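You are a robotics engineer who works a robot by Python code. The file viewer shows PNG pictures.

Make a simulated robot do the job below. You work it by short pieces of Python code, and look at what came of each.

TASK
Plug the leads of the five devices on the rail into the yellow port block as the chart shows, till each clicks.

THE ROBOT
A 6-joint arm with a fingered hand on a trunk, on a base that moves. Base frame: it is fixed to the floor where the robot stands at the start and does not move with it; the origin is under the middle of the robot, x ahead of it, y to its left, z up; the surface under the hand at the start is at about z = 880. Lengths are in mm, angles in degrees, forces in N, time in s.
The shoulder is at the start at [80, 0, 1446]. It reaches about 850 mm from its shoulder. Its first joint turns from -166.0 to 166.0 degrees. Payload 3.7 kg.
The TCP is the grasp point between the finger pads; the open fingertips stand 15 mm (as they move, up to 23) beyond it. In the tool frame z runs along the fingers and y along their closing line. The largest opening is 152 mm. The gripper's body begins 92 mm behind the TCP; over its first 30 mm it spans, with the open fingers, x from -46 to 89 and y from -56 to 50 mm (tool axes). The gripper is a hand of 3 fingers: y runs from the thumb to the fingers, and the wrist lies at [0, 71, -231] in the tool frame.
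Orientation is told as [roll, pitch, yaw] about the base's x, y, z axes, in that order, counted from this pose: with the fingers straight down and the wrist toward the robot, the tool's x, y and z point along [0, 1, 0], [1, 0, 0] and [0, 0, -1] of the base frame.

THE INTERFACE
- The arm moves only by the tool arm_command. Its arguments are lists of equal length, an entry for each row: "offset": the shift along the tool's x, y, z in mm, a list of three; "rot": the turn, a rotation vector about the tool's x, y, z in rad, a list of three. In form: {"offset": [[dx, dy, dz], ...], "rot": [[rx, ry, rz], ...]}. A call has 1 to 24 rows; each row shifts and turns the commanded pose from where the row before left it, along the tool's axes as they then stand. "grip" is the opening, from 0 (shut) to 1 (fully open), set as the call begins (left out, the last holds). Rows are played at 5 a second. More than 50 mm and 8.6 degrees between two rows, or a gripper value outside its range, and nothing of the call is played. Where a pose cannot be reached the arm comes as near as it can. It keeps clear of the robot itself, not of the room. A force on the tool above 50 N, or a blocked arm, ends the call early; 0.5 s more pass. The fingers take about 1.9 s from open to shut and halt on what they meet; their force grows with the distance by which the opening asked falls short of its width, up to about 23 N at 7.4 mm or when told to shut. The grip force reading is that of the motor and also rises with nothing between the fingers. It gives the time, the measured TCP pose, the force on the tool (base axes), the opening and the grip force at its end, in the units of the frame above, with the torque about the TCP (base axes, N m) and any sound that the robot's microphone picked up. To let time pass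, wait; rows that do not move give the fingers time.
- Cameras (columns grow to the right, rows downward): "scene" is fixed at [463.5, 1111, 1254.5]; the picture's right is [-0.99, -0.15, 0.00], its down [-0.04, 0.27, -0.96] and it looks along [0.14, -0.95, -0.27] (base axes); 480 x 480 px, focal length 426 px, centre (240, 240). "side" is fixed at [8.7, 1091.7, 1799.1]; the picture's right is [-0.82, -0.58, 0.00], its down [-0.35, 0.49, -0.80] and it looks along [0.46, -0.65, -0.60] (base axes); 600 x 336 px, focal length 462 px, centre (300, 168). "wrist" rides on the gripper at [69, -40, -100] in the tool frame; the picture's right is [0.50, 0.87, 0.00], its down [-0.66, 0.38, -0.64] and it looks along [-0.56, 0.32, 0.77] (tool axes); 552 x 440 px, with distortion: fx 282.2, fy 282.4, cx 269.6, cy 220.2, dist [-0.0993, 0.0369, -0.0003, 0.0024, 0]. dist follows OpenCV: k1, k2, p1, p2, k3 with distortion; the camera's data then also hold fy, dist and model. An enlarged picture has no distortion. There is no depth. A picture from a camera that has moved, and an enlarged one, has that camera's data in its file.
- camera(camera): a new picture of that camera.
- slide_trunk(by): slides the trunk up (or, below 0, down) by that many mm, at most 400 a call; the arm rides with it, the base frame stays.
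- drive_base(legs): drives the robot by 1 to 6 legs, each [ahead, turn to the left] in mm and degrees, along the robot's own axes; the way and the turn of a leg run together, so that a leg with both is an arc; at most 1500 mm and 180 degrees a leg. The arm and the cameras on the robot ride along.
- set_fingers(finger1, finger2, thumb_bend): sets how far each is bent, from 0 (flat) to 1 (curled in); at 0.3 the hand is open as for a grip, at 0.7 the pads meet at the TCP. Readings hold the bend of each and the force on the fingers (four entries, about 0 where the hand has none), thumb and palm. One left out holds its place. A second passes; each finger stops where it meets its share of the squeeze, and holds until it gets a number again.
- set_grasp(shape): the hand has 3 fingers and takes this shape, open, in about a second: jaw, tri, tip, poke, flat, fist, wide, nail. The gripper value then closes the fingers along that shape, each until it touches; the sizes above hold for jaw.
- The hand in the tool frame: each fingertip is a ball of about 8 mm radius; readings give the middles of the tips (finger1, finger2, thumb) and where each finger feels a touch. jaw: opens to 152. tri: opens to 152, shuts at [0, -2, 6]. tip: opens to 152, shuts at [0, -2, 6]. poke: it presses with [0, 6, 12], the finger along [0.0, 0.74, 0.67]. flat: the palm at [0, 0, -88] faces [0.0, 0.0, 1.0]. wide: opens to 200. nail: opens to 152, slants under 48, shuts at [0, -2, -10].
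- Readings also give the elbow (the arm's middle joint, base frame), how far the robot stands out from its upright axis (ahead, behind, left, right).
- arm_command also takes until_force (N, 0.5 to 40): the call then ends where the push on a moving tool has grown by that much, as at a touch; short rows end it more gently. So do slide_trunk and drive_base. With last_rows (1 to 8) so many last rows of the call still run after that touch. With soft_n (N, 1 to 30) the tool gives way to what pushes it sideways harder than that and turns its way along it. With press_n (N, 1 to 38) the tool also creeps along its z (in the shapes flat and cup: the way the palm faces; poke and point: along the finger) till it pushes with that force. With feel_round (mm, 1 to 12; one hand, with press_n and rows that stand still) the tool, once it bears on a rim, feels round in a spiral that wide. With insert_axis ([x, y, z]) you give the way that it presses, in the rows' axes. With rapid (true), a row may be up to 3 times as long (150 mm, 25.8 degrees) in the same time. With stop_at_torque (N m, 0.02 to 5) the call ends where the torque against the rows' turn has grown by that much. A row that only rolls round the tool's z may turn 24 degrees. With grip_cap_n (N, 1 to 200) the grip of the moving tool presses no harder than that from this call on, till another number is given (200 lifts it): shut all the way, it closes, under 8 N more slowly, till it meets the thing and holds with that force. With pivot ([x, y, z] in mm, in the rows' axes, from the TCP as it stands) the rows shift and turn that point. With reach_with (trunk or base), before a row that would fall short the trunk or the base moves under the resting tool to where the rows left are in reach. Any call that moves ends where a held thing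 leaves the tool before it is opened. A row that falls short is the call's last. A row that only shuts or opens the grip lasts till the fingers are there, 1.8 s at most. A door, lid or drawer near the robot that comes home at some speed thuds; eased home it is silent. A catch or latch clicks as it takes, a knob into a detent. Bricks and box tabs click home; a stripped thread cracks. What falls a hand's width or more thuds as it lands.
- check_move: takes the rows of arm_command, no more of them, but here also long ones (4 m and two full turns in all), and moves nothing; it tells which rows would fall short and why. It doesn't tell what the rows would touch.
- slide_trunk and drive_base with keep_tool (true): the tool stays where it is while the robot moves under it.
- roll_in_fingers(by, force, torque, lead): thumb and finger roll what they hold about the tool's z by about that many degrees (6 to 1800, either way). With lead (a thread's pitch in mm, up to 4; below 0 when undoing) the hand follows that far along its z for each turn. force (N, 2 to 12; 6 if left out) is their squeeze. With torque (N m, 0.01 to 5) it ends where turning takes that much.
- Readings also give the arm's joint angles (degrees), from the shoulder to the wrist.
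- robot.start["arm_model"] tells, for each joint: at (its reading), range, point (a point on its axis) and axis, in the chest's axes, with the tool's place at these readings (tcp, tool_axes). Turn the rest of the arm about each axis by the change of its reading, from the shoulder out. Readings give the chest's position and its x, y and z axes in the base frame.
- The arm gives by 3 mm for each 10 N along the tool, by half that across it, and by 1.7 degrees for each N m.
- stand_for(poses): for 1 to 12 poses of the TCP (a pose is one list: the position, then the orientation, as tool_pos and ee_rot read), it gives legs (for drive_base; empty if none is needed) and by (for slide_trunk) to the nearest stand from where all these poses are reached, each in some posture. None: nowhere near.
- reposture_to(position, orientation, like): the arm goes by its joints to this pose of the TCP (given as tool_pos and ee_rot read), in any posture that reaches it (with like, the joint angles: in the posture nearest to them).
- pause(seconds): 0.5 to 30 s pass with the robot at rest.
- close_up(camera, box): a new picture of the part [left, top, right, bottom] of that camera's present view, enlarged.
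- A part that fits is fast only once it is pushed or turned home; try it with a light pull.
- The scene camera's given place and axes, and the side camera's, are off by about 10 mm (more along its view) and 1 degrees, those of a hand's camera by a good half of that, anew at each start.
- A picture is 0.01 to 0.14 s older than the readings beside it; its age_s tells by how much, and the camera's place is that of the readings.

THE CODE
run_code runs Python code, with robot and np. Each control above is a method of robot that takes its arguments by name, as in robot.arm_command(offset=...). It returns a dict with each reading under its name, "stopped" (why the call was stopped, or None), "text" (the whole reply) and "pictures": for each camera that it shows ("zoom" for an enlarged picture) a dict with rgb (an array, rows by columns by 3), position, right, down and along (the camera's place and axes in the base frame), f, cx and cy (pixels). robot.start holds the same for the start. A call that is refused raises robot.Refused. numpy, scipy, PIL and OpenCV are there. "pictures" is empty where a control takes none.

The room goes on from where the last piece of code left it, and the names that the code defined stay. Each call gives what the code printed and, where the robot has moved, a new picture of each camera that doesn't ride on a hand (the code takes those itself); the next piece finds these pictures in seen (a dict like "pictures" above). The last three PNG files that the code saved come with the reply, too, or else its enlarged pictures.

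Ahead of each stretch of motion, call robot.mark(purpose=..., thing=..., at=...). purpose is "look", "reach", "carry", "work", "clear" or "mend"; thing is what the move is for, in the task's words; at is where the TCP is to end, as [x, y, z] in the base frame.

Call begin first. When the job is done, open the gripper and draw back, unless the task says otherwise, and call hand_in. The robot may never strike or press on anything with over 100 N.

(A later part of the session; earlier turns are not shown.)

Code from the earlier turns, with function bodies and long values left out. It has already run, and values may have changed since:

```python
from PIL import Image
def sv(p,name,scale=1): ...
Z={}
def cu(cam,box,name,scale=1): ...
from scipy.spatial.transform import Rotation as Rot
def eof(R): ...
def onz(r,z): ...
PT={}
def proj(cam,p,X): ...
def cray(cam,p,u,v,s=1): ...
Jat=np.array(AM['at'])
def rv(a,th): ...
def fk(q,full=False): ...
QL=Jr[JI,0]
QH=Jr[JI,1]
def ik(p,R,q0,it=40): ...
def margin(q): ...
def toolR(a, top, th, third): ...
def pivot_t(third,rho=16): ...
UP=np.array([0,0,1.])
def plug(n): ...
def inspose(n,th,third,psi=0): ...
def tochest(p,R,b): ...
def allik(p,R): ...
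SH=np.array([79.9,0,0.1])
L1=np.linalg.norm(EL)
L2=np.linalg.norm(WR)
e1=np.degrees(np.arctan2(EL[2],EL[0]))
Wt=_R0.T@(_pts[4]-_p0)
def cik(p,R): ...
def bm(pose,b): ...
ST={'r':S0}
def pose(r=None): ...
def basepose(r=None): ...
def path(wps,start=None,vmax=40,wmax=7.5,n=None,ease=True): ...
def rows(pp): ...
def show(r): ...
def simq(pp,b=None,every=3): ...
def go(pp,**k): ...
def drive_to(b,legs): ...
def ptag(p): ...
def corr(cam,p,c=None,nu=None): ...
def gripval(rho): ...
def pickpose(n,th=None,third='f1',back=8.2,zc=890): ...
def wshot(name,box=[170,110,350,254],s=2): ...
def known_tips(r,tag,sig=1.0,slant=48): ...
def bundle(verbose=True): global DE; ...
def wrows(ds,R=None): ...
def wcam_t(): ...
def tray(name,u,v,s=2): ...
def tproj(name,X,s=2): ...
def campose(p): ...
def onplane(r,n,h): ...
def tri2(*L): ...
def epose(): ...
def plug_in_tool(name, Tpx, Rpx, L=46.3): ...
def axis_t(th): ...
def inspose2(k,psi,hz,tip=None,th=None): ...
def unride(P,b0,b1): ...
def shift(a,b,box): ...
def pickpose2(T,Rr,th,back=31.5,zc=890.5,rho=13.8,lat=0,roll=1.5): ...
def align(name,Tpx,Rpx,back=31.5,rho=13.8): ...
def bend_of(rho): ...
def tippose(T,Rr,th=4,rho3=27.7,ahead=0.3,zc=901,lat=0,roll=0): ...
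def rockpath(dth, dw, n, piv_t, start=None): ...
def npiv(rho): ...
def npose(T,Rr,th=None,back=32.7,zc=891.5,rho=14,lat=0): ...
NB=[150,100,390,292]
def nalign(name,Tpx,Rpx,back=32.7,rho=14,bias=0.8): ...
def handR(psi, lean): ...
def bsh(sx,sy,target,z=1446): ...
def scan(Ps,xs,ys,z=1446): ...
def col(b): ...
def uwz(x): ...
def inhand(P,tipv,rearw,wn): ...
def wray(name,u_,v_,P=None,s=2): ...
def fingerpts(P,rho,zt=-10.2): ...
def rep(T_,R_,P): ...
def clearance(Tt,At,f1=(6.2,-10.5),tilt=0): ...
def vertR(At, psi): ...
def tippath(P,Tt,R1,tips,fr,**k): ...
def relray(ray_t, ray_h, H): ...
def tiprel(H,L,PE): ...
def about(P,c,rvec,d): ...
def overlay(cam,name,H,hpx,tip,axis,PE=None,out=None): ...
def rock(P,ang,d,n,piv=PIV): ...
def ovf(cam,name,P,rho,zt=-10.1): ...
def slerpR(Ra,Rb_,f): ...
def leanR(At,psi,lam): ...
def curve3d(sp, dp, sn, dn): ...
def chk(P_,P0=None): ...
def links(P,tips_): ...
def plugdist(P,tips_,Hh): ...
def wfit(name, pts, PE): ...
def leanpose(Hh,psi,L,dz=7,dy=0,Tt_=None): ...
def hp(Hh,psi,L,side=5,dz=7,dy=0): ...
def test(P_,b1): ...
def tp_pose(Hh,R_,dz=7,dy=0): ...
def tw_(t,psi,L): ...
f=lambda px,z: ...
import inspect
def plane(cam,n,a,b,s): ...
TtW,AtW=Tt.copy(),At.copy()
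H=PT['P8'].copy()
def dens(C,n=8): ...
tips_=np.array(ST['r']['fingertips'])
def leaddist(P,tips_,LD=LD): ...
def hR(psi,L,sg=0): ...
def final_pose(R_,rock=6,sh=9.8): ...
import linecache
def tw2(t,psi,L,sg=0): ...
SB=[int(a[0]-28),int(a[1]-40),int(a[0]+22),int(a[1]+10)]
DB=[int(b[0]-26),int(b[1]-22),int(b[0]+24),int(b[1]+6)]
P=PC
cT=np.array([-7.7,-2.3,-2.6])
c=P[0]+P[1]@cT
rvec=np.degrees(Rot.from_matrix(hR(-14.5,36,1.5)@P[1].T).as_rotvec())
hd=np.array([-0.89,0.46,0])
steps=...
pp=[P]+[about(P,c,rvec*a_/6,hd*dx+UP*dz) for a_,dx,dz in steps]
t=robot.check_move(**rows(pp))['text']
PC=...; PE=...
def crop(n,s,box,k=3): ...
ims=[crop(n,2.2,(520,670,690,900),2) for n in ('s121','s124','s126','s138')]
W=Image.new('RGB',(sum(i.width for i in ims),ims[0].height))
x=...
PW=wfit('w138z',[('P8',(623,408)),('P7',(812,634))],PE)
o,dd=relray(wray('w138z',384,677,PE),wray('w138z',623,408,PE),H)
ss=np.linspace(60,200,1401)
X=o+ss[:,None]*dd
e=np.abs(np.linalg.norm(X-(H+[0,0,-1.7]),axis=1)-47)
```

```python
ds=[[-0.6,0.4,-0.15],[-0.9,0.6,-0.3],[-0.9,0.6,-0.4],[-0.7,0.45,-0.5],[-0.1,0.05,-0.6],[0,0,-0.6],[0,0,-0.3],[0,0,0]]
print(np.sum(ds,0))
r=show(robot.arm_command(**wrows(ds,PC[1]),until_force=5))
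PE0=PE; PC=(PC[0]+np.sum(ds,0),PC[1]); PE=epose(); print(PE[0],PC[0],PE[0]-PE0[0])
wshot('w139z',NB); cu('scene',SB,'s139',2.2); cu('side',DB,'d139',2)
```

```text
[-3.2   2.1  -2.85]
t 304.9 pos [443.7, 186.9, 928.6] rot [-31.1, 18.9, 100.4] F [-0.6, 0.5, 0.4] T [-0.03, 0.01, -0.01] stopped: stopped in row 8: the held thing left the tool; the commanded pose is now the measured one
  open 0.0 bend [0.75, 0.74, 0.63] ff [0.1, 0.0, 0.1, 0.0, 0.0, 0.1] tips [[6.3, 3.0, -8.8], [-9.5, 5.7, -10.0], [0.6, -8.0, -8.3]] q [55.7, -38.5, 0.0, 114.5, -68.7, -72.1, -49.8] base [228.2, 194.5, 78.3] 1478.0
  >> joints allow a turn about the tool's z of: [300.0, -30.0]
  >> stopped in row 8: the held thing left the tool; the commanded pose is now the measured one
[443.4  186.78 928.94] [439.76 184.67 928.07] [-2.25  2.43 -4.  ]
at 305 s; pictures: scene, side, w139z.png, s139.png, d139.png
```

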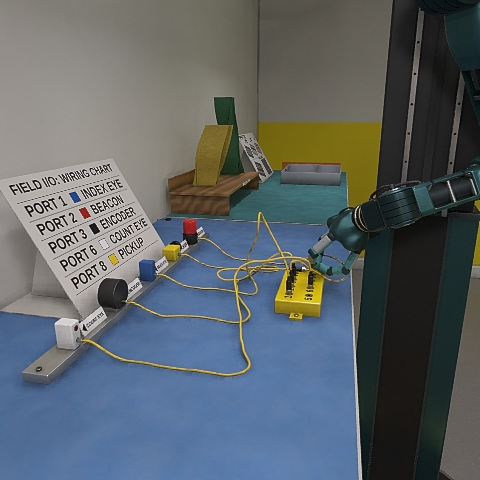

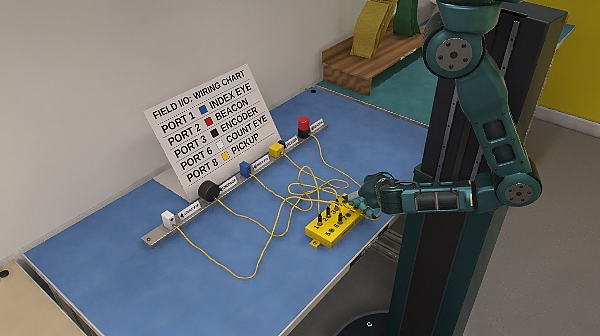

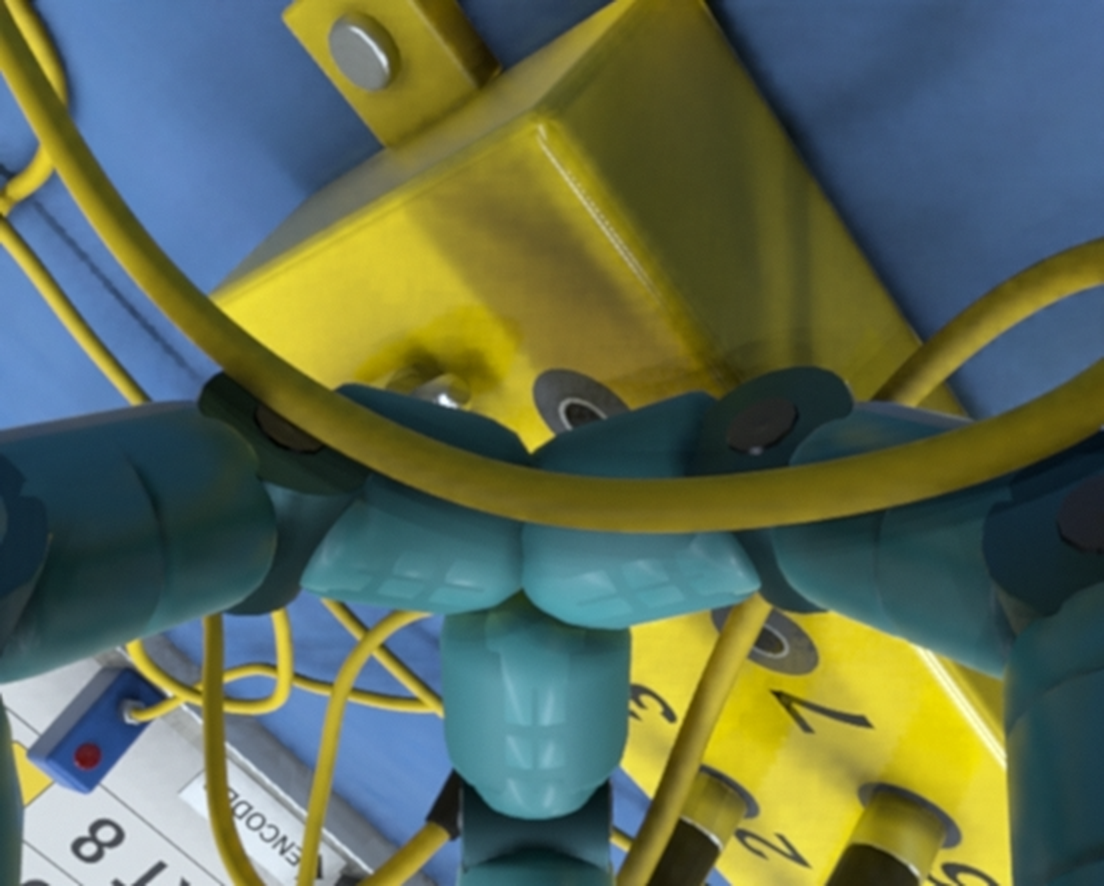

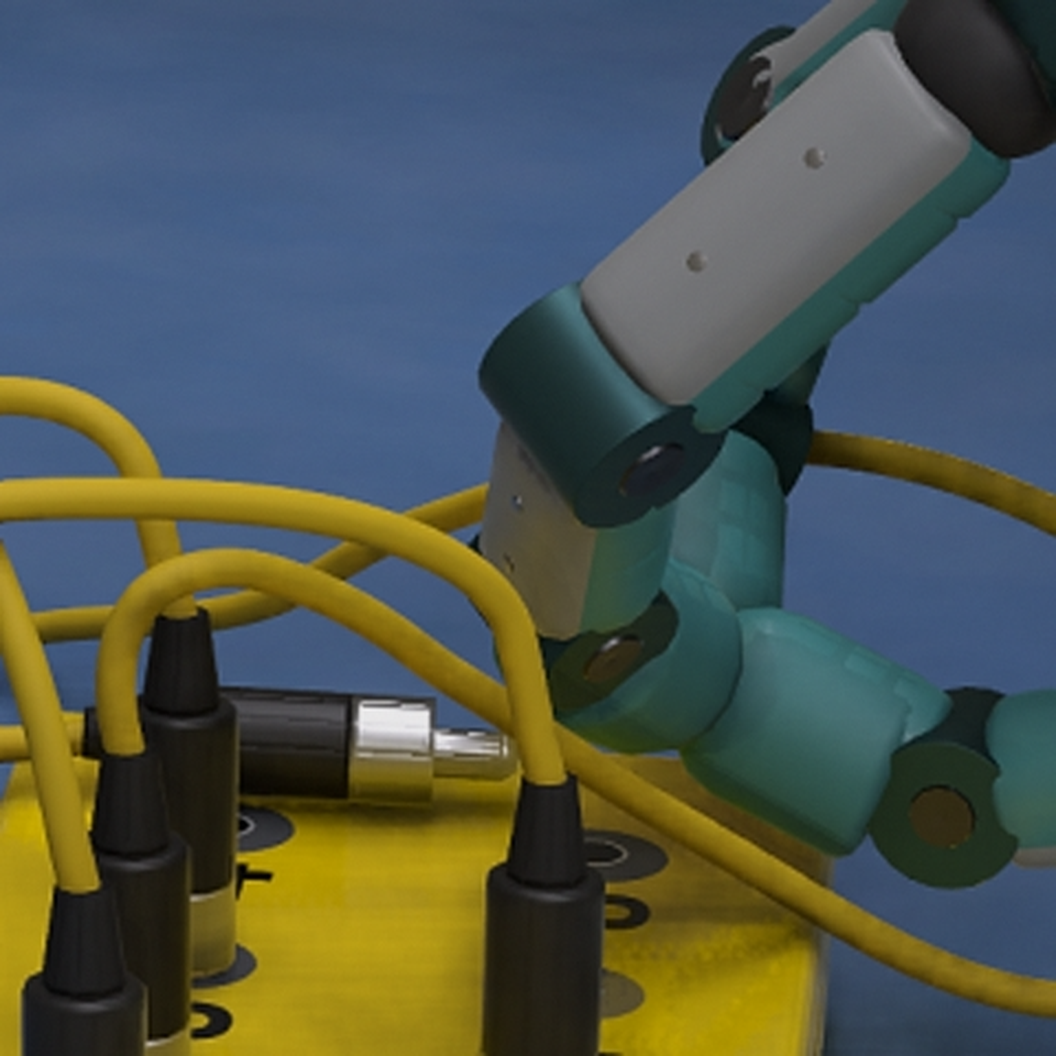

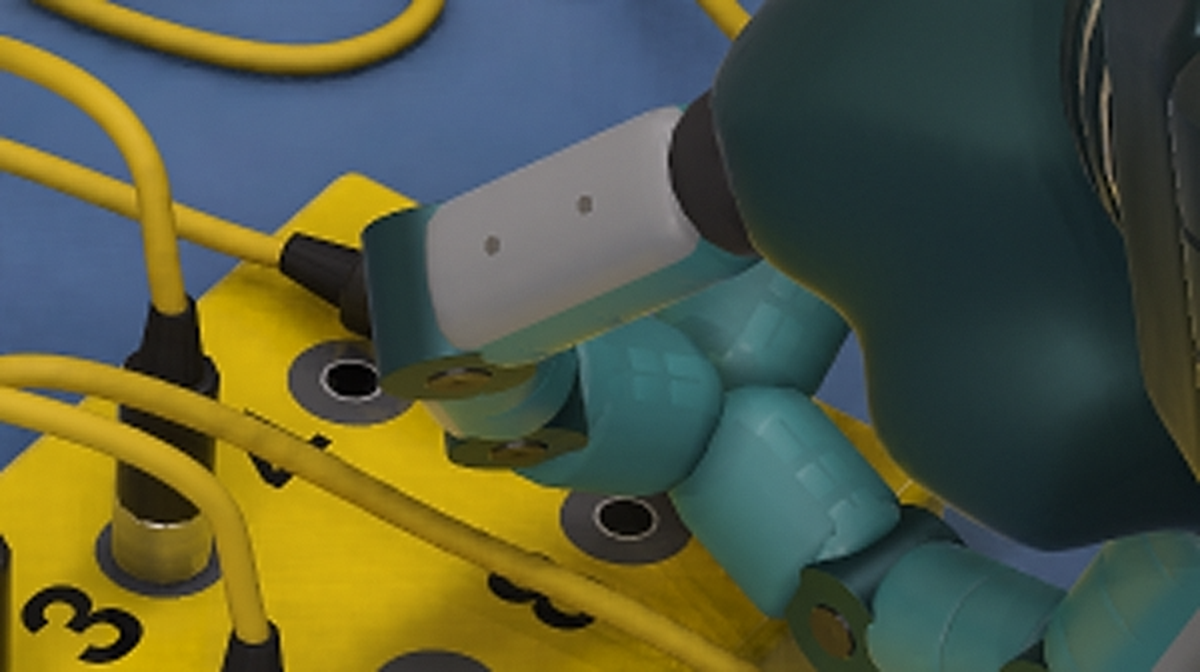

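```python
PC=pose(); print(PC[0])
cu('scene',[200,195,350,325],'s140',2.2); cu('side',[270,150,390,240],'d140',2)
p=robot.camera(camera='wrist')['pictures']['wrist']; sv(p,'w140.png',2); Z['w140']=p
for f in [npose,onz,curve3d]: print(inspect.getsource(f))
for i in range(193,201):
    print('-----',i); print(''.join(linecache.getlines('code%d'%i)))
```

```text
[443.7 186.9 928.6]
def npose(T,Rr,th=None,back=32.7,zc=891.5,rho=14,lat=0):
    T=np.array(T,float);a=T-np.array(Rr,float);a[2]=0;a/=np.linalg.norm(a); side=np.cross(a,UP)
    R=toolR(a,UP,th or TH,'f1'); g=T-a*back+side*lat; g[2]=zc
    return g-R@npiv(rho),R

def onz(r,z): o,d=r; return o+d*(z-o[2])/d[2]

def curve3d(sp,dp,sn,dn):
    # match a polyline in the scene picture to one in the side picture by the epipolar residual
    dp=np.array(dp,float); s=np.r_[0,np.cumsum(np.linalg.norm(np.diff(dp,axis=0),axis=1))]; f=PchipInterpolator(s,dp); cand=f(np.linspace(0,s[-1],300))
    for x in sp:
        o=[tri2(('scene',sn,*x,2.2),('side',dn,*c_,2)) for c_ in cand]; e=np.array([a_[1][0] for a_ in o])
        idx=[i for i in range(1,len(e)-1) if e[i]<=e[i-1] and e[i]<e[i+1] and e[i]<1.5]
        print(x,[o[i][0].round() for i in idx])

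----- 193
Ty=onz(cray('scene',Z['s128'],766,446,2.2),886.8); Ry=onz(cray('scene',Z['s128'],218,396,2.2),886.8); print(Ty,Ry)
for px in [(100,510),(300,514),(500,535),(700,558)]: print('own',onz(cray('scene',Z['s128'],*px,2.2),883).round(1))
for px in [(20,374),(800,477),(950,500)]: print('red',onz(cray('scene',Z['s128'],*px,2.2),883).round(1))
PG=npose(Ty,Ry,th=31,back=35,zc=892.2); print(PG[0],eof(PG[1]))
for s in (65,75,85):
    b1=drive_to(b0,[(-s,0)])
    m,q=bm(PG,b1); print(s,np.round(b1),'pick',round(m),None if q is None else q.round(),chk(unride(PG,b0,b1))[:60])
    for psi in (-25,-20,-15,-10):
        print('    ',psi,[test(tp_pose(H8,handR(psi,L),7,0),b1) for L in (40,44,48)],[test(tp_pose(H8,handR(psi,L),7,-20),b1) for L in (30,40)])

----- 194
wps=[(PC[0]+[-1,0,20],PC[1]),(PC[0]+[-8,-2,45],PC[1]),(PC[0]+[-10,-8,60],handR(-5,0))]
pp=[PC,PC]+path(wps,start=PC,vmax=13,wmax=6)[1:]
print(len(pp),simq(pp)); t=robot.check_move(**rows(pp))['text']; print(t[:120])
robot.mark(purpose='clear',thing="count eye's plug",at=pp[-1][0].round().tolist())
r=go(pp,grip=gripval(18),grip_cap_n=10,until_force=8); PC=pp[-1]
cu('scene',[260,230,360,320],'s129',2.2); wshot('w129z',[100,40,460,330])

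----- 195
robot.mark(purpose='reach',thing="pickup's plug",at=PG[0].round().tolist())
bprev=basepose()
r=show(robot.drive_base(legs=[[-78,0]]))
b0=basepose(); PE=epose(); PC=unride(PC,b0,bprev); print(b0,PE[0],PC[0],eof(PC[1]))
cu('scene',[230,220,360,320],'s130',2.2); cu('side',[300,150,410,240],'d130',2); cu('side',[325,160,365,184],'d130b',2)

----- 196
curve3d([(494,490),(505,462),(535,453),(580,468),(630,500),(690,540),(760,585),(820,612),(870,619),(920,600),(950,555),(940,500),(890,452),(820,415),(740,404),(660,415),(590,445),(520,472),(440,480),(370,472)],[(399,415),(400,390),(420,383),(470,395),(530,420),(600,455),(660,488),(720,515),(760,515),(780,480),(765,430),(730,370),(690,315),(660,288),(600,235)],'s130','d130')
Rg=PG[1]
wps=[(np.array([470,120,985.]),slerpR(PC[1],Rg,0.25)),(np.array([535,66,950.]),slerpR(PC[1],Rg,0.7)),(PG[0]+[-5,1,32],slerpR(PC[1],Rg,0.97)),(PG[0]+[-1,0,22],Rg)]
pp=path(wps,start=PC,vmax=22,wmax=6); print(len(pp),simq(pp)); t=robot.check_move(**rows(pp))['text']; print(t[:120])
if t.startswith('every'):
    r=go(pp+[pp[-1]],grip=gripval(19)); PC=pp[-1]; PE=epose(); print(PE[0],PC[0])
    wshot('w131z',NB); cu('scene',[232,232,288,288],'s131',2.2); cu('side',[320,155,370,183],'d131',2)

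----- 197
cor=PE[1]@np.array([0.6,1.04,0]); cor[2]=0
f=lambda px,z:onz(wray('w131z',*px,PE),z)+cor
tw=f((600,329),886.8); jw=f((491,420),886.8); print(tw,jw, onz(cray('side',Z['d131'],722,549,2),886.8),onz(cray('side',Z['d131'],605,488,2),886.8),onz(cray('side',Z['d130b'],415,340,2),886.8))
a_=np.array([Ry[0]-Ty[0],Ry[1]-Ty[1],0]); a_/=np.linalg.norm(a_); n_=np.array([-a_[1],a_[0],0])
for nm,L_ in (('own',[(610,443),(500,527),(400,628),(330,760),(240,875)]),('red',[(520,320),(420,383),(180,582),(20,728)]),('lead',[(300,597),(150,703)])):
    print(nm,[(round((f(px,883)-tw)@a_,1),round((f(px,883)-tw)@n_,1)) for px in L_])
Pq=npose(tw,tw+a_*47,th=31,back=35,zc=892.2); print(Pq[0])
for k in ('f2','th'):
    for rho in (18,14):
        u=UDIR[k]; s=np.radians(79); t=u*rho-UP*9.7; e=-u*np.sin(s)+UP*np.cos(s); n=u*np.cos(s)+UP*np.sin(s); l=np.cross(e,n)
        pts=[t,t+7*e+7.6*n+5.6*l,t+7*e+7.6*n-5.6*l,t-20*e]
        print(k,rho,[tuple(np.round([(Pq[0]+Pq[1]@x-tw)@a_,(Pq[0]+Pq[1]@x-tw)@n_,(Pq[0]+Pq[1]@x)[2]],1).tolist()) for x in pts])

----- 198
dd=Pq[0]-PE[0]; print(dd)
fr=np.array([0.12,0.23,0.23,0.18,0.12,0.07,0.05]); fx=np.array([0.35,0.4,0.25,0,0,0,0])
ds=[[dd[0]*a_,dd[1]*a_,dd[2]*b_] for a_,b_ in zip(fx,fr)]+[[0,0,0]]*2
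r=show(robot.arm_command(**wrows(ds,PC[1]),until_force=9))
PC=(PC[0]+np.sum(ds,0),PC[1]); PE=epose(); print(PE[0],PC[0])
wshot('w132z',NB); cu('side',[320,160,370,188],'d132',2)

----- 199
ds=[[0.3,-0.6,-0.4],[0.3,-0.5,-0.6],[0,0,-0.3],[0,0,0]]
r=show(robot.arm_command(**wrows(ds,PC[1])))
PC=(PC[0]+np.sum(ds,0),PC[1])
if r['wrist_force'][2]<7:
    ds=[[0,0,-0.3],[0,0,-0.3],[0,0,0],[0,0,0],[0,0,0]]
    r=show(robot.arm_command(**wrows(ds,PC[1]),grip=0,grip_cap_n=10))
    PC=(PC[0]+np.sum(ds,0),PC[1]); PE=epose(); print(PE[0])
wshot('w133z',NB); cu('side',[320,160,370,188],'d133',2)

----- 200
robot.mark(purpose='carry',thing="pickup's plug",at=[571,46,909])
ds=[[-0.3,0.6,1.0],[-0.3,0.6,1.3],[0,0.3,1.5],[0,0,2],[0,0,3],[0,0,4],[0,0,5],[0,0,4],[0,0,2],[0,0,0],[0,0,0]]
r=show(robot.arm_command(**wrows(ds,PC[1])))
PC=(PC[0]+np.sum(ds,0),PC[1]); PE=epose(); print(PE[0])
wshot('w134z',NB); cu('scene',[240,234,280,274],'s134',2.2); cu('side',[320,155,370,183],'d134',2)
at 305 s; pictures: s140.png, d140.png, w140.png
```

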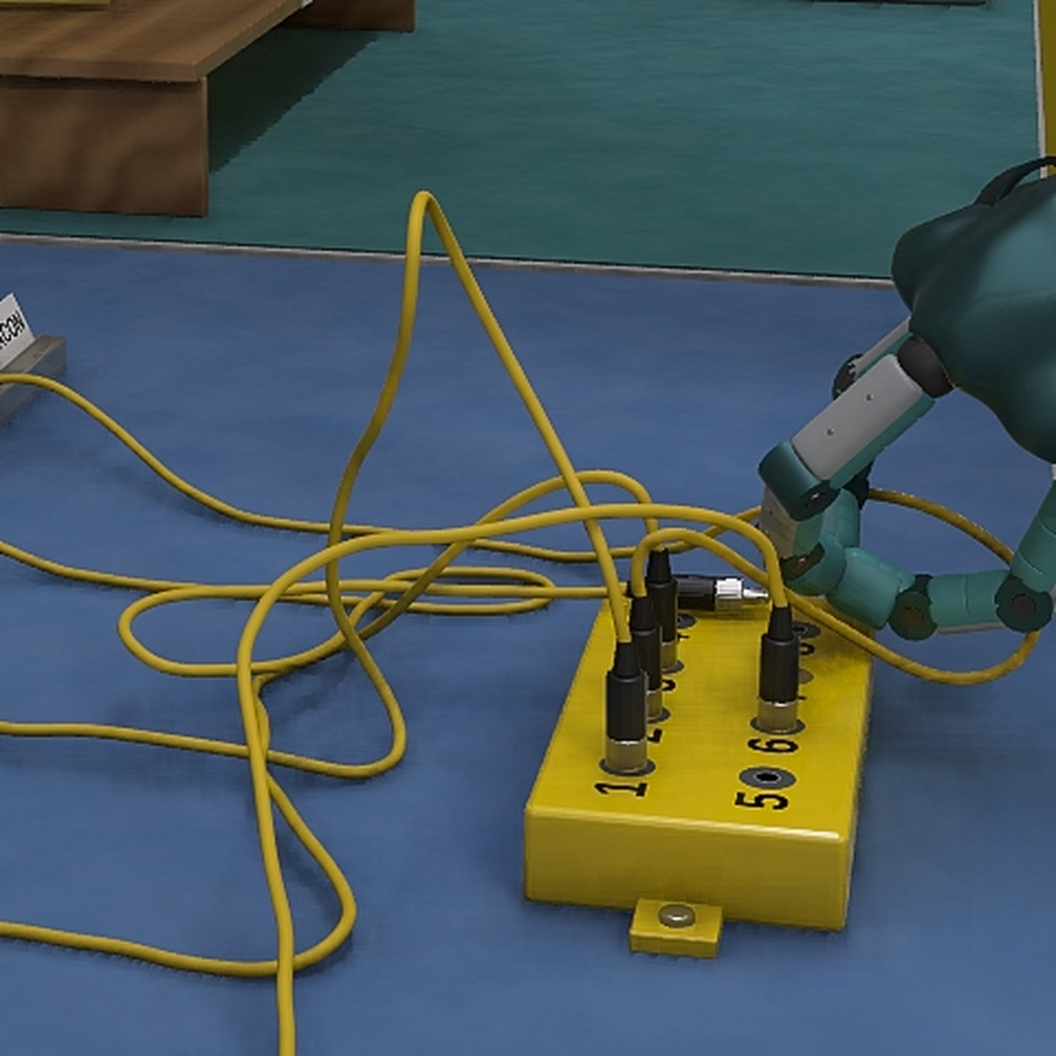

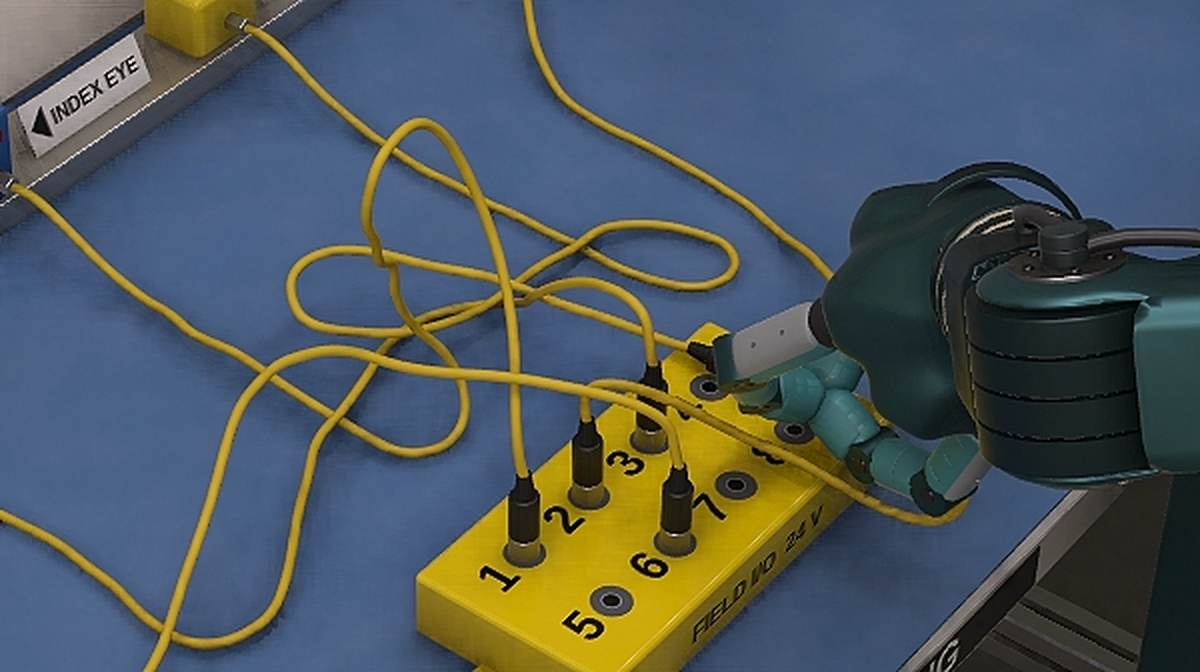

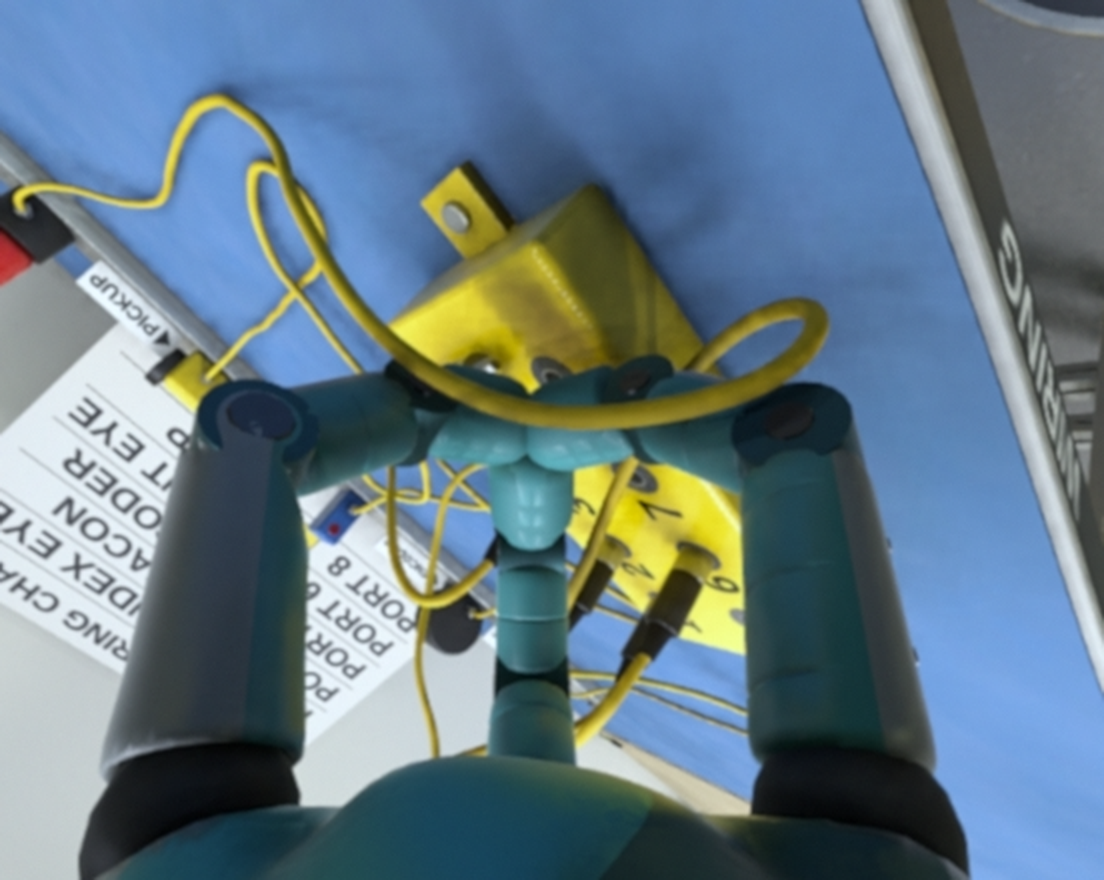

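```python
Ty=onz(cray('scene',Z['s139'],521,757,2.2),916.2); Ry,res=tri2(('scene','s139',86,733,2.2),('side','d139',288,255,2)); print(Ty,Ry,res,np.linalg.norm(Ty-Ry))
print(QL,QH)
PG=npose(Ty,Ry,th=31,back=35,zc=892.2+29.45); print(PG[0],eof(PG[1]))
Tn=17.68*np.eye(3)[0]+12.71*np.eye(3)[1]+10.95*np.eye(3)[2]
def ins(psi,L,sg=0,dz=-3): R_=hR(psi,L,sg); return (H+UP*dz-R_@TtW,R_)
PU=(H+[1,0,20],handR(3,0))
import time; t0=time.time(); out=[]
for x in range(80,241,20):
  for y in range(-40,321,40):
    for hdg in range(0,111,15):
      for z in (1380,1430,1480,1530,1580):
        b=(x,y,hdg,z); m1,q1=bm(ins(-12,54),b)
        if m1<8: continue
        m2,q2=bm(PG,b); m3,q3=bm(PU,b)
        out.append((min(m1,m2,m3),m1,m2,m3,b,q1))
print(time.time()-t0,len(out))
out.sort(key=lambda o:-o[0])
for o in out[:25]: print([round(v) for v in o[:4]],o[4],o[5].round())
```

```text
[458.66 173.11 916.2 ] [505.49 174.65 917.03] [np.float64(0.008370123549028469), np.float64(0.00837012354873202)] 46.862901223371075
[-164.  -66.    2. -164. -115. -172.] [164. 124. 147. 164.  55. 172.]
[482.39 173.89 916.51] [ 27.49 -14.92 118.21]
1.9701282978057861 2021
[40, 42, 40, 51] (140, 280, 0, 1580) [  -8.  -24.   67. -110.  -58.    5.]
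[40, 42, 40, 51] (220, 200, 90, 1580) [  82.  -24.   67. -110.  -58.    5.]
[40, 42, 40, 50] (240, 200, 105, 1580) [  94.  -24.   67. -107.  -60.    4.]
[40, 42, 40, 51] (200, 200, 75, 1580) [  64.  -24.   67. -107.  -60.    4.]
[40, 41, 40, 49] (160, 240, 30, 1580) [  20.  -25.   67. -109.  -60.    5.]
[39, 42, 39, 51] (180, 200, 60, 1580) [ 39. -24.  67. -99. -67.   2.]
[39, 40, 39, 48] (160, 280, 0, 1580) [ -14.  -26.   67. -106.  -62.    5.]
[39, 40, 39, 48] (240, 200, 90, 1580) [  76.  -26.   67. -106.  -63.    5.]
[39, 43, 39, 51] (140, 240, 15, 1580) [-13. -23.  67. -93. -72.   1.]
[39, 40, 39, 48] (220, 200, 75, 1580) [  55.  -26.   67. -100.  -67.    4.]
[38, 39, 38, 46] (180, 240, 30, 1580) [   8.  -27.   68. -100.  -68.    5.]
[38, 41, 38, 51] (160, 200, 45, 1580) [ 13. -23.  66. -91. -74.   1.]
[38, 39, 38, 47] (200, 200, 60, 1580) [ 25. -26.  67. -89. -76.   3.]
[37, 43, 37, 40] (140, 240, 75, 1530) [  92.  -23.   82. -119.  -34.   -5.]
[37, 41, 37, 39] (100, 280, 30, 1530) [  50.  -24.   83. -123.  -32.   -1.]
[37, 43, 37, 53] (140, 240, 30, 1580) [  24.  -23.   66. -111.  -57.    4.]
[37, 43, 37, 41] (120, 240, 60, 1530) [  73.  -23.   82. -115.  -37.   -7.]
[37, 44, 37, 39] (160, 240, 90, 1530) [ 108.  -22.   82. -120.  -33.   -4.]
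[37, 44, 37, 39] (80, 320, 0, 1530) [  18.  -22.   82. -120.  -33.   -4.]
[37, 42, 37, 40] (180, 240, 105, 1530) [ 122.  -23.   82. -119.  -34.   -5.]
[36, 43, 36, 43] (80, 280, 15, 1530) [  23.  -23.   82. -110.  -41.  -10.]
[36, 43, 36, 44] (100, 240, 45, 1530) [  51.  -23.   82. -108.  -43.  -11.]
[36, 37, 36, 38] (100, 320, 0, 1530) [  22.  -25.   83. -127.  -31.    2.]
[36, 37, 36, 38] (180, 240, 90, 1530) [ 112.  -25.   83. -127.  -31.    2.]
[36, 39, 36, 38] (200, 240, 105, 1530) [ 125.  -25.   83. -125.  -32.    0.]
at 305 s; pictures: none, as the robot has not moved
```

```python
b0=basepose(); print(b0); PC=pose()
hd=np.array([np.cos(np.radians(b0[2])),np.sin(np.radians(b0[2]))])
for dd in (0,-40):
  for dz in (80,100,115):
    b1=np.array(b0,float)+np.r_[hd*dd,0,dz]
    print(dd,dz,'pick',test(PG,b1),'up',test(PU,b1))
    for L in (50,55):
        print('    ',L,[test(ins(psi,L),b1) for psi in (-20,-12,-5)])
print(robot.start['text'][:1500])
```

```text
(229.2, 192.5, 78.3, 1478.0)
0 80 pick (33, 84, 7, 'ok') up (43, 86, -20, 'ok')
     50 [(30, 38, -27, 'BODY'), (35, 53, -31, 'ok'), (10, 105, -32, 'BODY')]
     55 [(20, 26, -26, 'BODY'), (32, 35, -29, 'BODY'), (8, 132, -31, 'BODY')]
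0 100 pick (37, 84, 8, 'ok') up (47, 86, -19, 'ok')
     50 [(31, 38, -25, 'BODY'), (38, 53, -28, 'ok'), (7, 105, -29, 'BODY')]
     55 [(22, 26, -22, 'BODY'), (33, 35, -26, 'BODY'), (6, 132, -27, 'BODY')]
0 115 pick (41, 84, 10, 'ok') up (47, 86, -18, 'ok')
     50 [(32, 38, -22, 'BODY'), (40, 53, -25, 'ok'), (5, 105, -27, 'BODY')]
     55 [(23, 26, -20, 'BODY'), (33, 35, -23, 'BODY'), (5, 132, -24, 'BODY')]
-40 80 pick (29, 77, 8, 'ok') up (44, 73, -19, 'ok')
     50 [(17, 22, -23, 'BODY'), (24, 23, -27, 'BODY'), (34, 28, -30, 'BODY')]
     55 [(11, 15, -21, 'BODY'), (16, 12, -25, 'BODY'), (21, 12, -28, 'BODY')]
-40 100 pick (34, 77, 10, 'ok') up (48, 73, -18, 'ok')
     50 [(19, 22, -20, 'BODY'), (26, 23, -24, 'BODY'), (35, 28, -27, 'BODY')]
     55 [(13, 15, -18, 'BODY'), (18, 12, -21, 'BODY'), (23, 12, -25, 'BODY')]
-40 115 pick (37, 77, 11, 'ok') up (48, 73, -17, 'ok')
     50 [(20, 22, -18, 'BODY'), (27, 23, -21, 'BODY'), (36, 28, -24, 'BODY')]
     55 [(15, 15, -15, 'BODY'), (19, 12, -19, 'BODY'), (24, 12, -22, 'BODY')]
time_s: 0.0
tool_pos: [535.5, -53.9, 922.0]
ee_rot: [0.1, 0.0, -0.1]
wrist_force: [-0.4, 0.5, -0.2]
torque: [-0.02, 0.0, 0.0]
opening: 151.6
finger_force: 0.1
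shape: jaw
bend: [0.3, 0.3, 0.3]
finger forces: [0.1, 0.0, 0.0, 0.0, 0.0, 0.0]
fingertips: [[73.2, 41.9, 5.7], [-72.7, 42.4, 6.3], [0.2, -83.9, 5.2]]
joint angles: [5.8, 50.0, 0.0, 25.3, -4.1, -115.2, -6.2]
elbow: [361.2, -29.1, 1253.4]
trunk travel left (down, up): [-806.0, 34.0]
robot x, y, heading: [-1.4, -3.5, -0.2]
stands out: [659.0, 268.0, 304.0, 304.0]
chest position: [-0.4, -0.8, 1445.8]
chest axes: [[1.0, 0.0, 0.0], [0.0, 1.0, 0.0], [0.0, 0.0, 1.0]]
at 305 s; pictures: scene, side
```

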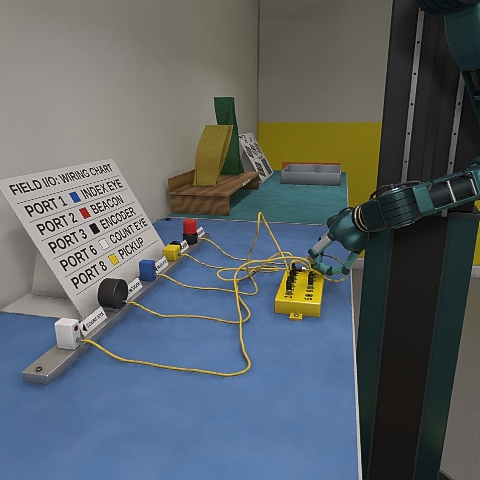

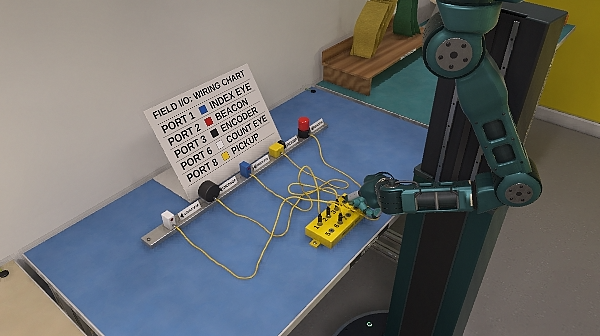

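```python
t0=time.time(); out=[]
for x in range(40,241,20):
  for y in range(-60,401,20):
    for hdg in range(-10,131,10):
      for z in (1478,1430):
        b=(x,y,hdg,z); m1,q1=bm(ins(-12,55),b)
        if m1<5: continue
        m2,q2=bm(PG,b)
        if m2<5: continue
        m3,q3=bm(PU,b)
        out.append((min(m1,m2,m3),m1,m2,m3,b,q1))
print(time.time()-t0,len(out))
# elbow's distance from the column axis as a rough body measure, checked against known results
def elb(P,b):
    m,q=bm(P,b); a1=np.radians(q[1]-Jat[1]+e1); az=-np.radians(q[0]); e=SH+L1*np.array([np.cos(a1)*np.cos(az),np.cos(a1)*np.sin(az),np.sin(a1)]); return e[:2].round()
for psi,L,sg in ((-20,42,5),(-20,42,10),(-10,42,0),(-10,42,5),(-5,42,5),(-5,42,0)):
    P=tp_pose(H,hR(psi,L,sg),-3); print(psi,L,sg,elb(P,b0),test(P,b0))
print(SH,L1,L2,Wt)
good=[]
for o in out:
    e=elb(ins(-12,55),o[4]); good.append(o+(e,))
sel=[g for g in good if (abs(g[6][1])>190 or g[6][0]>20) and g[0]>10]
print(len(sel))
sel.sort(key=lambda g:np.hypot(g[4][0]-b0[0],g[4][1]-b0[1])+2*abs(g[4][2]-b0[2]))
for g in sel[:30]: print([round(v) for v in g[:4]],g[4],g[5].round(),g[6])
```

```text
4.34558367729187 4059
-20 42 5 [-37. 121.] (30, 45, -35, 'BODY')
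-20 42 10 [-40. 101.] (22, 40, -33, 'BODY')
-10 42 0 [ 49. 194.] (25, 80, -40, 'ok')
-10 42 5 [-10. 168.] (26, 61, -39, 'ok')
-5 42 5 [ 50. 196.] (25, 81, -41, 'ok')
-5 42 0 [129. 192.] (25, 104, -41, 'BODY')
[79.9  0.   0.1] 343.0888514656225 264.07888238566267 [   0.    70.7 -230.5]
2071
[21, 28, 21, 27] (220, 220, 80, 1478) [ 104.  -38.  100. -125.  -28.   -1.] [123. 179.]
[12, 24, 12, 17] (220, 220, 80, 1430) [ 104.  -42.  113. -109.  -24.  -19.] [128. 199.]
[11, 11, 20, 25] (240, 220, 80, 1478) [136. -40. 101. 153. -22.  70.] [221. 134.]
[12, 21, 12, 15] (240, 220, 80, 1430) [136. -45. 113. 139. -15.  85.] [236. 149.]
[19, 30, 19, 29] (200, 200, 80, 1478) [ 71. -36. 100. -96. -55. -19.] [ 24. 162.]
[19, 29, 19, 28] (220, 200, 90, 1478) [ 81. -37. 100. -97. -54. -18.] [ 53. 174.]
[11, 25, 11, 19] (220, 200, 90, 1430) [ 81. -41. 113. -90. -54. -29.] [ 50. 194.]
[19, 27, 19, 26] (240, 200, 90, 1478) [ 74. -39. 100. -94. -61. -16.] [ 26. 181.]
[10, 22, 10, 16] (240, 200, 90, 1430) [ 74. -44. 113. -89. -61. -26.] [ 20. 202.]
[21, 30, 21, 29] (200, 220, 80, 1478) [  94.  -36.  100. -111.  -34.  -12.] [ 93. 170.]
[13, 26, 13, 20] (200, 220, 80, 1430) [ 94. -40. 113. -98. -32. -28.] [ 94. 190.]
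[20, 25, 20, 25] (220, 220, 70, 1478) [ 100.  -40.  101. -139.  -24.   11.] [115. 190.]
[12, 21, 12, 16] (220, 220, 70, 1430) [ 100.  -45.  113. -123.  -19.   -6.] [119. 211.]
[21, 30, 21, 29] (220, 220, 90, 1478) [ 108.  -36.  100. -116.  -32.   -9.] [133. 166.]
[13, 26, 13, 19] (220, 220, 90, 1430) [ 108.  -40.  113. -101.  -29.  -26.] [139. 185.]
[21, 24, 21, 26] (240, 220, 90, 1478) [ 121.  -39.  100. -140.  -23.   11.] [178. 160.]
[12, 23, 12, 17] (240, 220, 90, 1430) [ 121.  -43.  113. -122.  -17.   -8.] [188. 177.]
[20, 33, 20, 32] (180, 200, 80, 1478) [ 74. -33.  99. -96. -52. -21.] [ 36. 150.]
[12, 29, 12, 22] (180, 200, 80, 1430) [ 74. -37. 112. -89. -52. -33.] [ 30. 168.]
[20, 32, 20, 31] (200, 200, 90, 1478) [ 84. -34.  99. -96. -52. -21.] [ 63. 160.]
[12, 28, 12, 21] (200, 200, 90, 1430) [ 84. -38. 112. -89. -51. -32.] [ 61. 180.]
[20, 31, 20, 30] (220, 200, 100, 1478) [ 92. -35. 100. -96. -53. -20.] [ 86. 165.]
[11, 27, 11, 20] (220, 200, 100, 1430) [ 92. -39. 112. -89. -53. -31.] [ 87. 185.]
[19, 29, 19, 27] (240, 200, 100, 1478) [ 88. -37. 100. -95. -58. -18.] [ 73. 180.]
[11, 24, 11, 18] (240, 200, 100, 1430) [ 88. -42. 113. -90. -57. -28.] [ 72. 200.]
[21, 28, 21, 28] (200, 220, 70, 1478) [  84.  -38.  100. -113.  -35.  -10.] [ 61. 179.]
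[12, 24, 12, 18] (200, 220, 70, 1430) [  84.  -42.  113. -101.  -32.  -25.] [ 59. 200.]
[18, 32, 18, 30] (220, 180, 100, 1478) [ 74. -34.  99. -88. -70. -21.] [ 34. 155.]
[23, 25, 23, 30] (200, 240, 80, 1478) [ 114.  -35.  100. -139.  -19.    9.] [146. 150.]
[15, 28, 15, 21] (200, 240, 80, 1430) [ 114.  -38.  112. -114.  -14.  -17.] [154. 168.]
at 305 s; pictures: scene, side
```

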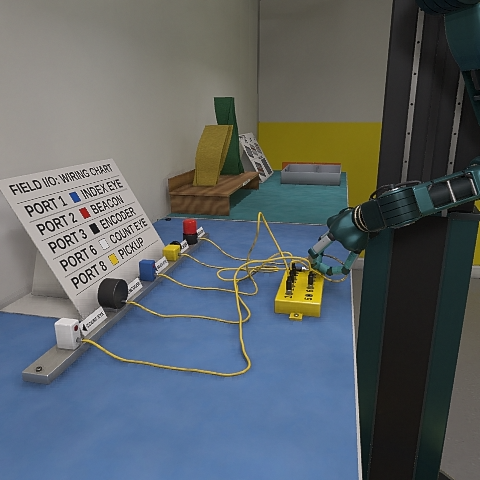

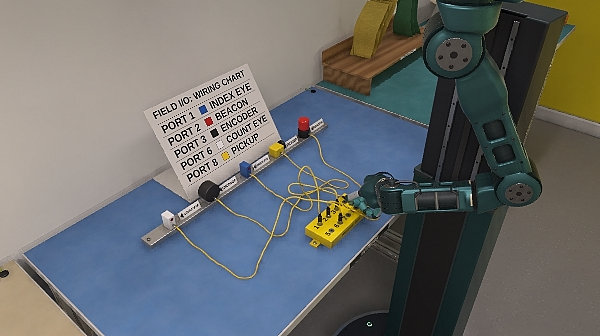

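```python
REQ=[ins(-12,55),ins(-17,55),ins(-7,55),ins(-12,55,5),ins(-12,45),ins(-12,25,0,15),PU,PG]
def marg(b): 
    r_=[bm(P,b) for P in REQ]; return min(m for m,q in r_),r_[0][1]
cands=[]
for x in range(100,221,20):
  for y in range(100,301,20):
    for hdg in range(20,111,10):
        b=(x,y,hdg,1478.); m,q=marg(b)
        if m>=12: cands.append((m,b,q))
print(len(cands))
res_=[]
for m,b,q in cands:
    t=test(REQ[0],b)
    if t[-1]=='ok':
        ts=[test(P,b)[-1] for P in REQ[1:5]]
        res_.append((m,b,q,ts))
okk=[r_ for r_ in res_ if all(t=='ok' for t in r_[3])]
print(len(res_),len(okk))
okk.sort(key=lambda g:np.hypot(g[1][0]-b0[0],g[1][1]-b0[1])+1.5*abs(g[1][2]-b0[2]))
for g in okk[:60]: print(round(g[0]),g[1],g[2].round())
```

```text
433
154 111
20 (180, 200, 80, 1478.0) [ 74. -33.  99. -96. -52. -21.]
19 (180, 180, 80, 1478.0) [ 58. -32.  99. -89. -66. -23.]
20 (180, 180, 90, 1478.0) [ 72. -30.  98. -90. -63. -24.]
21 (180, 220, 70, 1478.0) [  79.  -35.  100. -106.  -39.  -16.]
22 (160, 200, 80, 1478.0) [ 75. -30.  98. -95. -51. -24.]
20 (160, 180, 80, 1478.0) [ 63. -30.  98. -90. -62. -25.]
18 (180, 160, 90, 1478.0) [ 60. -29.  98. -85. -73. -24.]
24 (160, 220, 80, 1478.0) [  88.  -30.   98. -101.  -39.  -21.]
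20 (160, 200, 70, 1478.0) [ 61. -32.  99. -94. -54. -23.]
25 (160, 240, 80, 1478.0) [ 100.  -29.   98. -110.  -28.  -16.]
22 (160, 220, 70, 1478.0) [  77.  -32.   99. -102.  -40.  -20.]
21 (160, 180, 90, 1478.0) [ 75. -28.  97. -90. -59. -26.]
23 (140, 200, 80, 1478.0) [ 76. -27.  97. -94. -50. -26.]
22 (140, 180, 80, 1478.0) [ 66. -27.  97. -90. -59. -27.]
16 (200, 140, 100, 1478.0) [ 58. -28.  97. -81. -85. -24.]
20 (160, 160, 90, 1478.0) [ 66. -27.  97. -87. -69. -26.]
25 (140, 220, 80, 1478.0) [ 86. -27.  97. -99. -40. -24.]
14 (160, 240, 70, 1478.0) [  91.  -31.   99. -113.  -27.  -13.]
20 (140, 160, 80, 1478.0) [ 56. -26.  96. -87. -68. -27.]
22 (140, 200, 70, 1478.0) [ 63. -29.  98. -94. -52. -25.]
27 (140, 240, 80, 1478.0) [  97.  -27.   97. -104.  -30.  -22.]
18 (160, 140, 90, 1478.0) [ 57. -25.  96. -84. -77. -26.]
17 (180, 140, 100, 1478.0) [ 65. -26.  96. -83. -79. -26.]
24 (140, 220, 70, 1478.0) [ 75. -29.  98. -99. -41. -23.]
25 (140, 200, 90, 1478.0) [ 87. -25.  96. -93. -49. -27.]
23 (140, 180, 90, 1478.0) [ 78. -25.  96. -90. -57. -28.]
25 (120, 200, 80, 1478.0) [ 77. -24.  95. -93. -49. -28.]
24 (120, 180, 80, 1478.0) [ 68. -24.  95. -90. -57. -28.]
22 (140, 160, 90, 1478.0) [ 69. -24.  95. -87. -65. -28.]
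26 (140, 240, 70, 1478.0) [  87.  -29.   98. -106.  -30.  -19.]
21 (140, 260, 80, 1478.0) [ 106.  -25.   96. -112.  -22.  -17.]
27 (120, 220, 80, 1478.0) [ 85. -24.  95. -96. -41. -27.]
22 (120, 160, 80, 1478.0) [ 60. -23.  95. -87. -65. -28.]
19 (160, 140, 100, 1478.0) [ 70. -23.  95. -84. -74. -27.]
16 (180, 120, 100, 1478.0) [ 58. -24.  95. -81. -86. -26.]
13 (220, 120, 110, 1478.0) [ 57. -26.  96. -77. -95. -23.]
22 (140, 220, 60, 1478.0) [ 62. -31.  98. -99. -44. -22.]
20 (140, 140, 90, 1478.0) [ 61. -23.  94. -85. -73. -28.]
29 (120, 240, 80, 1478.0) [  94.  -24.   95. -101.  -32.  -25.]
24 (120, 200, 70, 1478.0) [ 64. -26.  96. -93. -51. -27.]
25 (120, 220, 70, 1478.0) [ 74. -26.  96. -97. -42. -25.]
15 (200, 120, 110, 1478.0) [ 64. -24.  95. -80. -89. -25.]
27 (120, 200, 90, 1478.0) [ 87. -22.  94. -92. -48. -29.]
26 (120, 180, 90, 1478.0) [ 79. -22.  94. -90. -56. -29.]
23 (140, 160, 100, 1478.0) [ 81. -22.  94. -87. -64. -29.]
24 (140, 240, 60, 1478.0) [  76.  -31.   98. -107.  -32.  -18.]
29 (120, 220, 90, 1478.0) [ 95. -22.  94. -95. -40. -28.]
31 (120, 260, 80, 1478.0) [ 102.  -23.   95. -106.  -25.  -22.]
24 (120, 160, 90, 1478.0) [ 72. -21.  94. -87. -63. -29.]
27 (120, 240, 70, 1478.0) [  84.  -26.   96. -102.  -33.  -23.]
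28 (100, 200, 80, 1478.0) [ 77. -21.  94. -92. -48. -29.]
27 (100, 180, 80, 1478.0) [ 69. -21.  93. -89. -56. -30.]
19 (140, 120, 90, 1478.0) [ 55. -21.  94. -83. -79. -28.]
18 (160, 120, 100, 1478.0) [ 63. -22.  94. -82. -81. -27.]
30 (100, 220, 80, 1478.0) [ 85. -21.  94. -95. -41. -29.]
17 (180, 120, 110, 1478.0) [ 70. -22.  94. -81. -83. -27.]
25 (100, 160, 80, 1478.0) [ 62. -20.  93. -87. -63. -30.]
22 (140, 140, 100, 1478.0) [ 74. -21.  93. -85. -71. -29.]
23 (120, 140, 90, 1478.0) [ 65. -20.  93. -85. -70. -29.]
24 (120, 220, 60, 1478.0) [ 62. -28.  97. -97. -44. -24.]
at 305 s; pictures: scene, side
```

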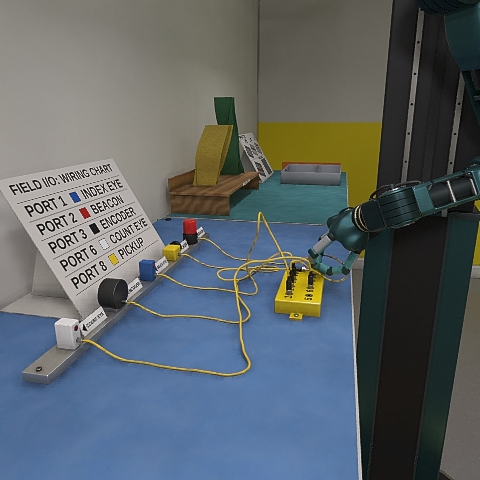

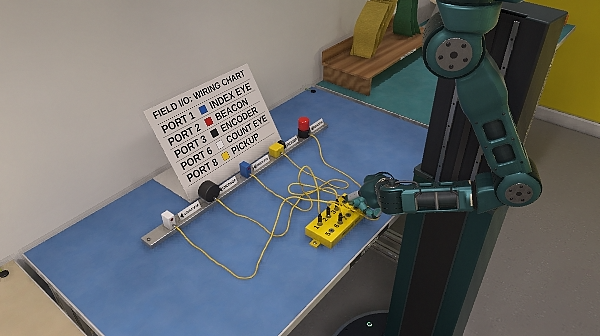

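```python
cu('scene',[330,170,480,320],'s141',2.2); cu('side',[370,140,550,241],'d141',2)
print(ST['r']['text'])
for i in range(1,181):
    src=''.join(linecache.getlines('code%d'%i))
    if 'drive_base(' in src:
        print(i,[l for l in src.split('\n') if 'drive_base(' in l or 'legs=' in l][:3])
```

```text
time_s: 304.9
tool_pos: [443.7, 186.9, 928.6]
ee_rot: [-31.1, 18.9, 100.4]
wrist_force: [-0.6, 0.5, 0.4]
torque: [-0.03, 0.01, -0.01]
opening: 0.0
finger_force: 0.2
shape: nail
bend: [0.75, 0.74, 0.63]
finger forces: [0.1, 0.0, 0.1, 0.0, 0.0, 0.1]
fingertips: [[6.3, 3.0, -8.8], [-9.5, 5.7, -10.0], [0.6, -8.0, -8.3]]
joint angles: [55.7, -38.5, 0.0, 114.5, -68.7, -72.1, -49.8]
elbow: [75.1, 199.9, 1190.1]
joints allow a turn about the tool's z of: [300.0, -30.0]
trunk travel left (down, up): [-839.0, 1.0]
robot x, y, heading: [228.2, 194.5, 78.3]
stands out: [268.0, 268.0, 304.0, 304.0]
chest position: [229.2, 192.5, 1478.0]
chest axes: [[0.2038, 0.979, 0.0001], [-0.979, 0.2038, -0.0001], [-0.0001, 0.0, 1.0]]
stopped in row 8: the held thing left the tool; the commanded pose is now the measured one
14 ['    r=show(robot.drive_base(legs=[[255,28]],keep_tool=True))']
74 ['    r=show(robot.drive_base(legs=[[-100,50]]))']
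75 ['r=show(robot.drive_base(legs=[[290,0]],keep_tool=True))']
at 305 s; pictures: s141.png, d141.png
```

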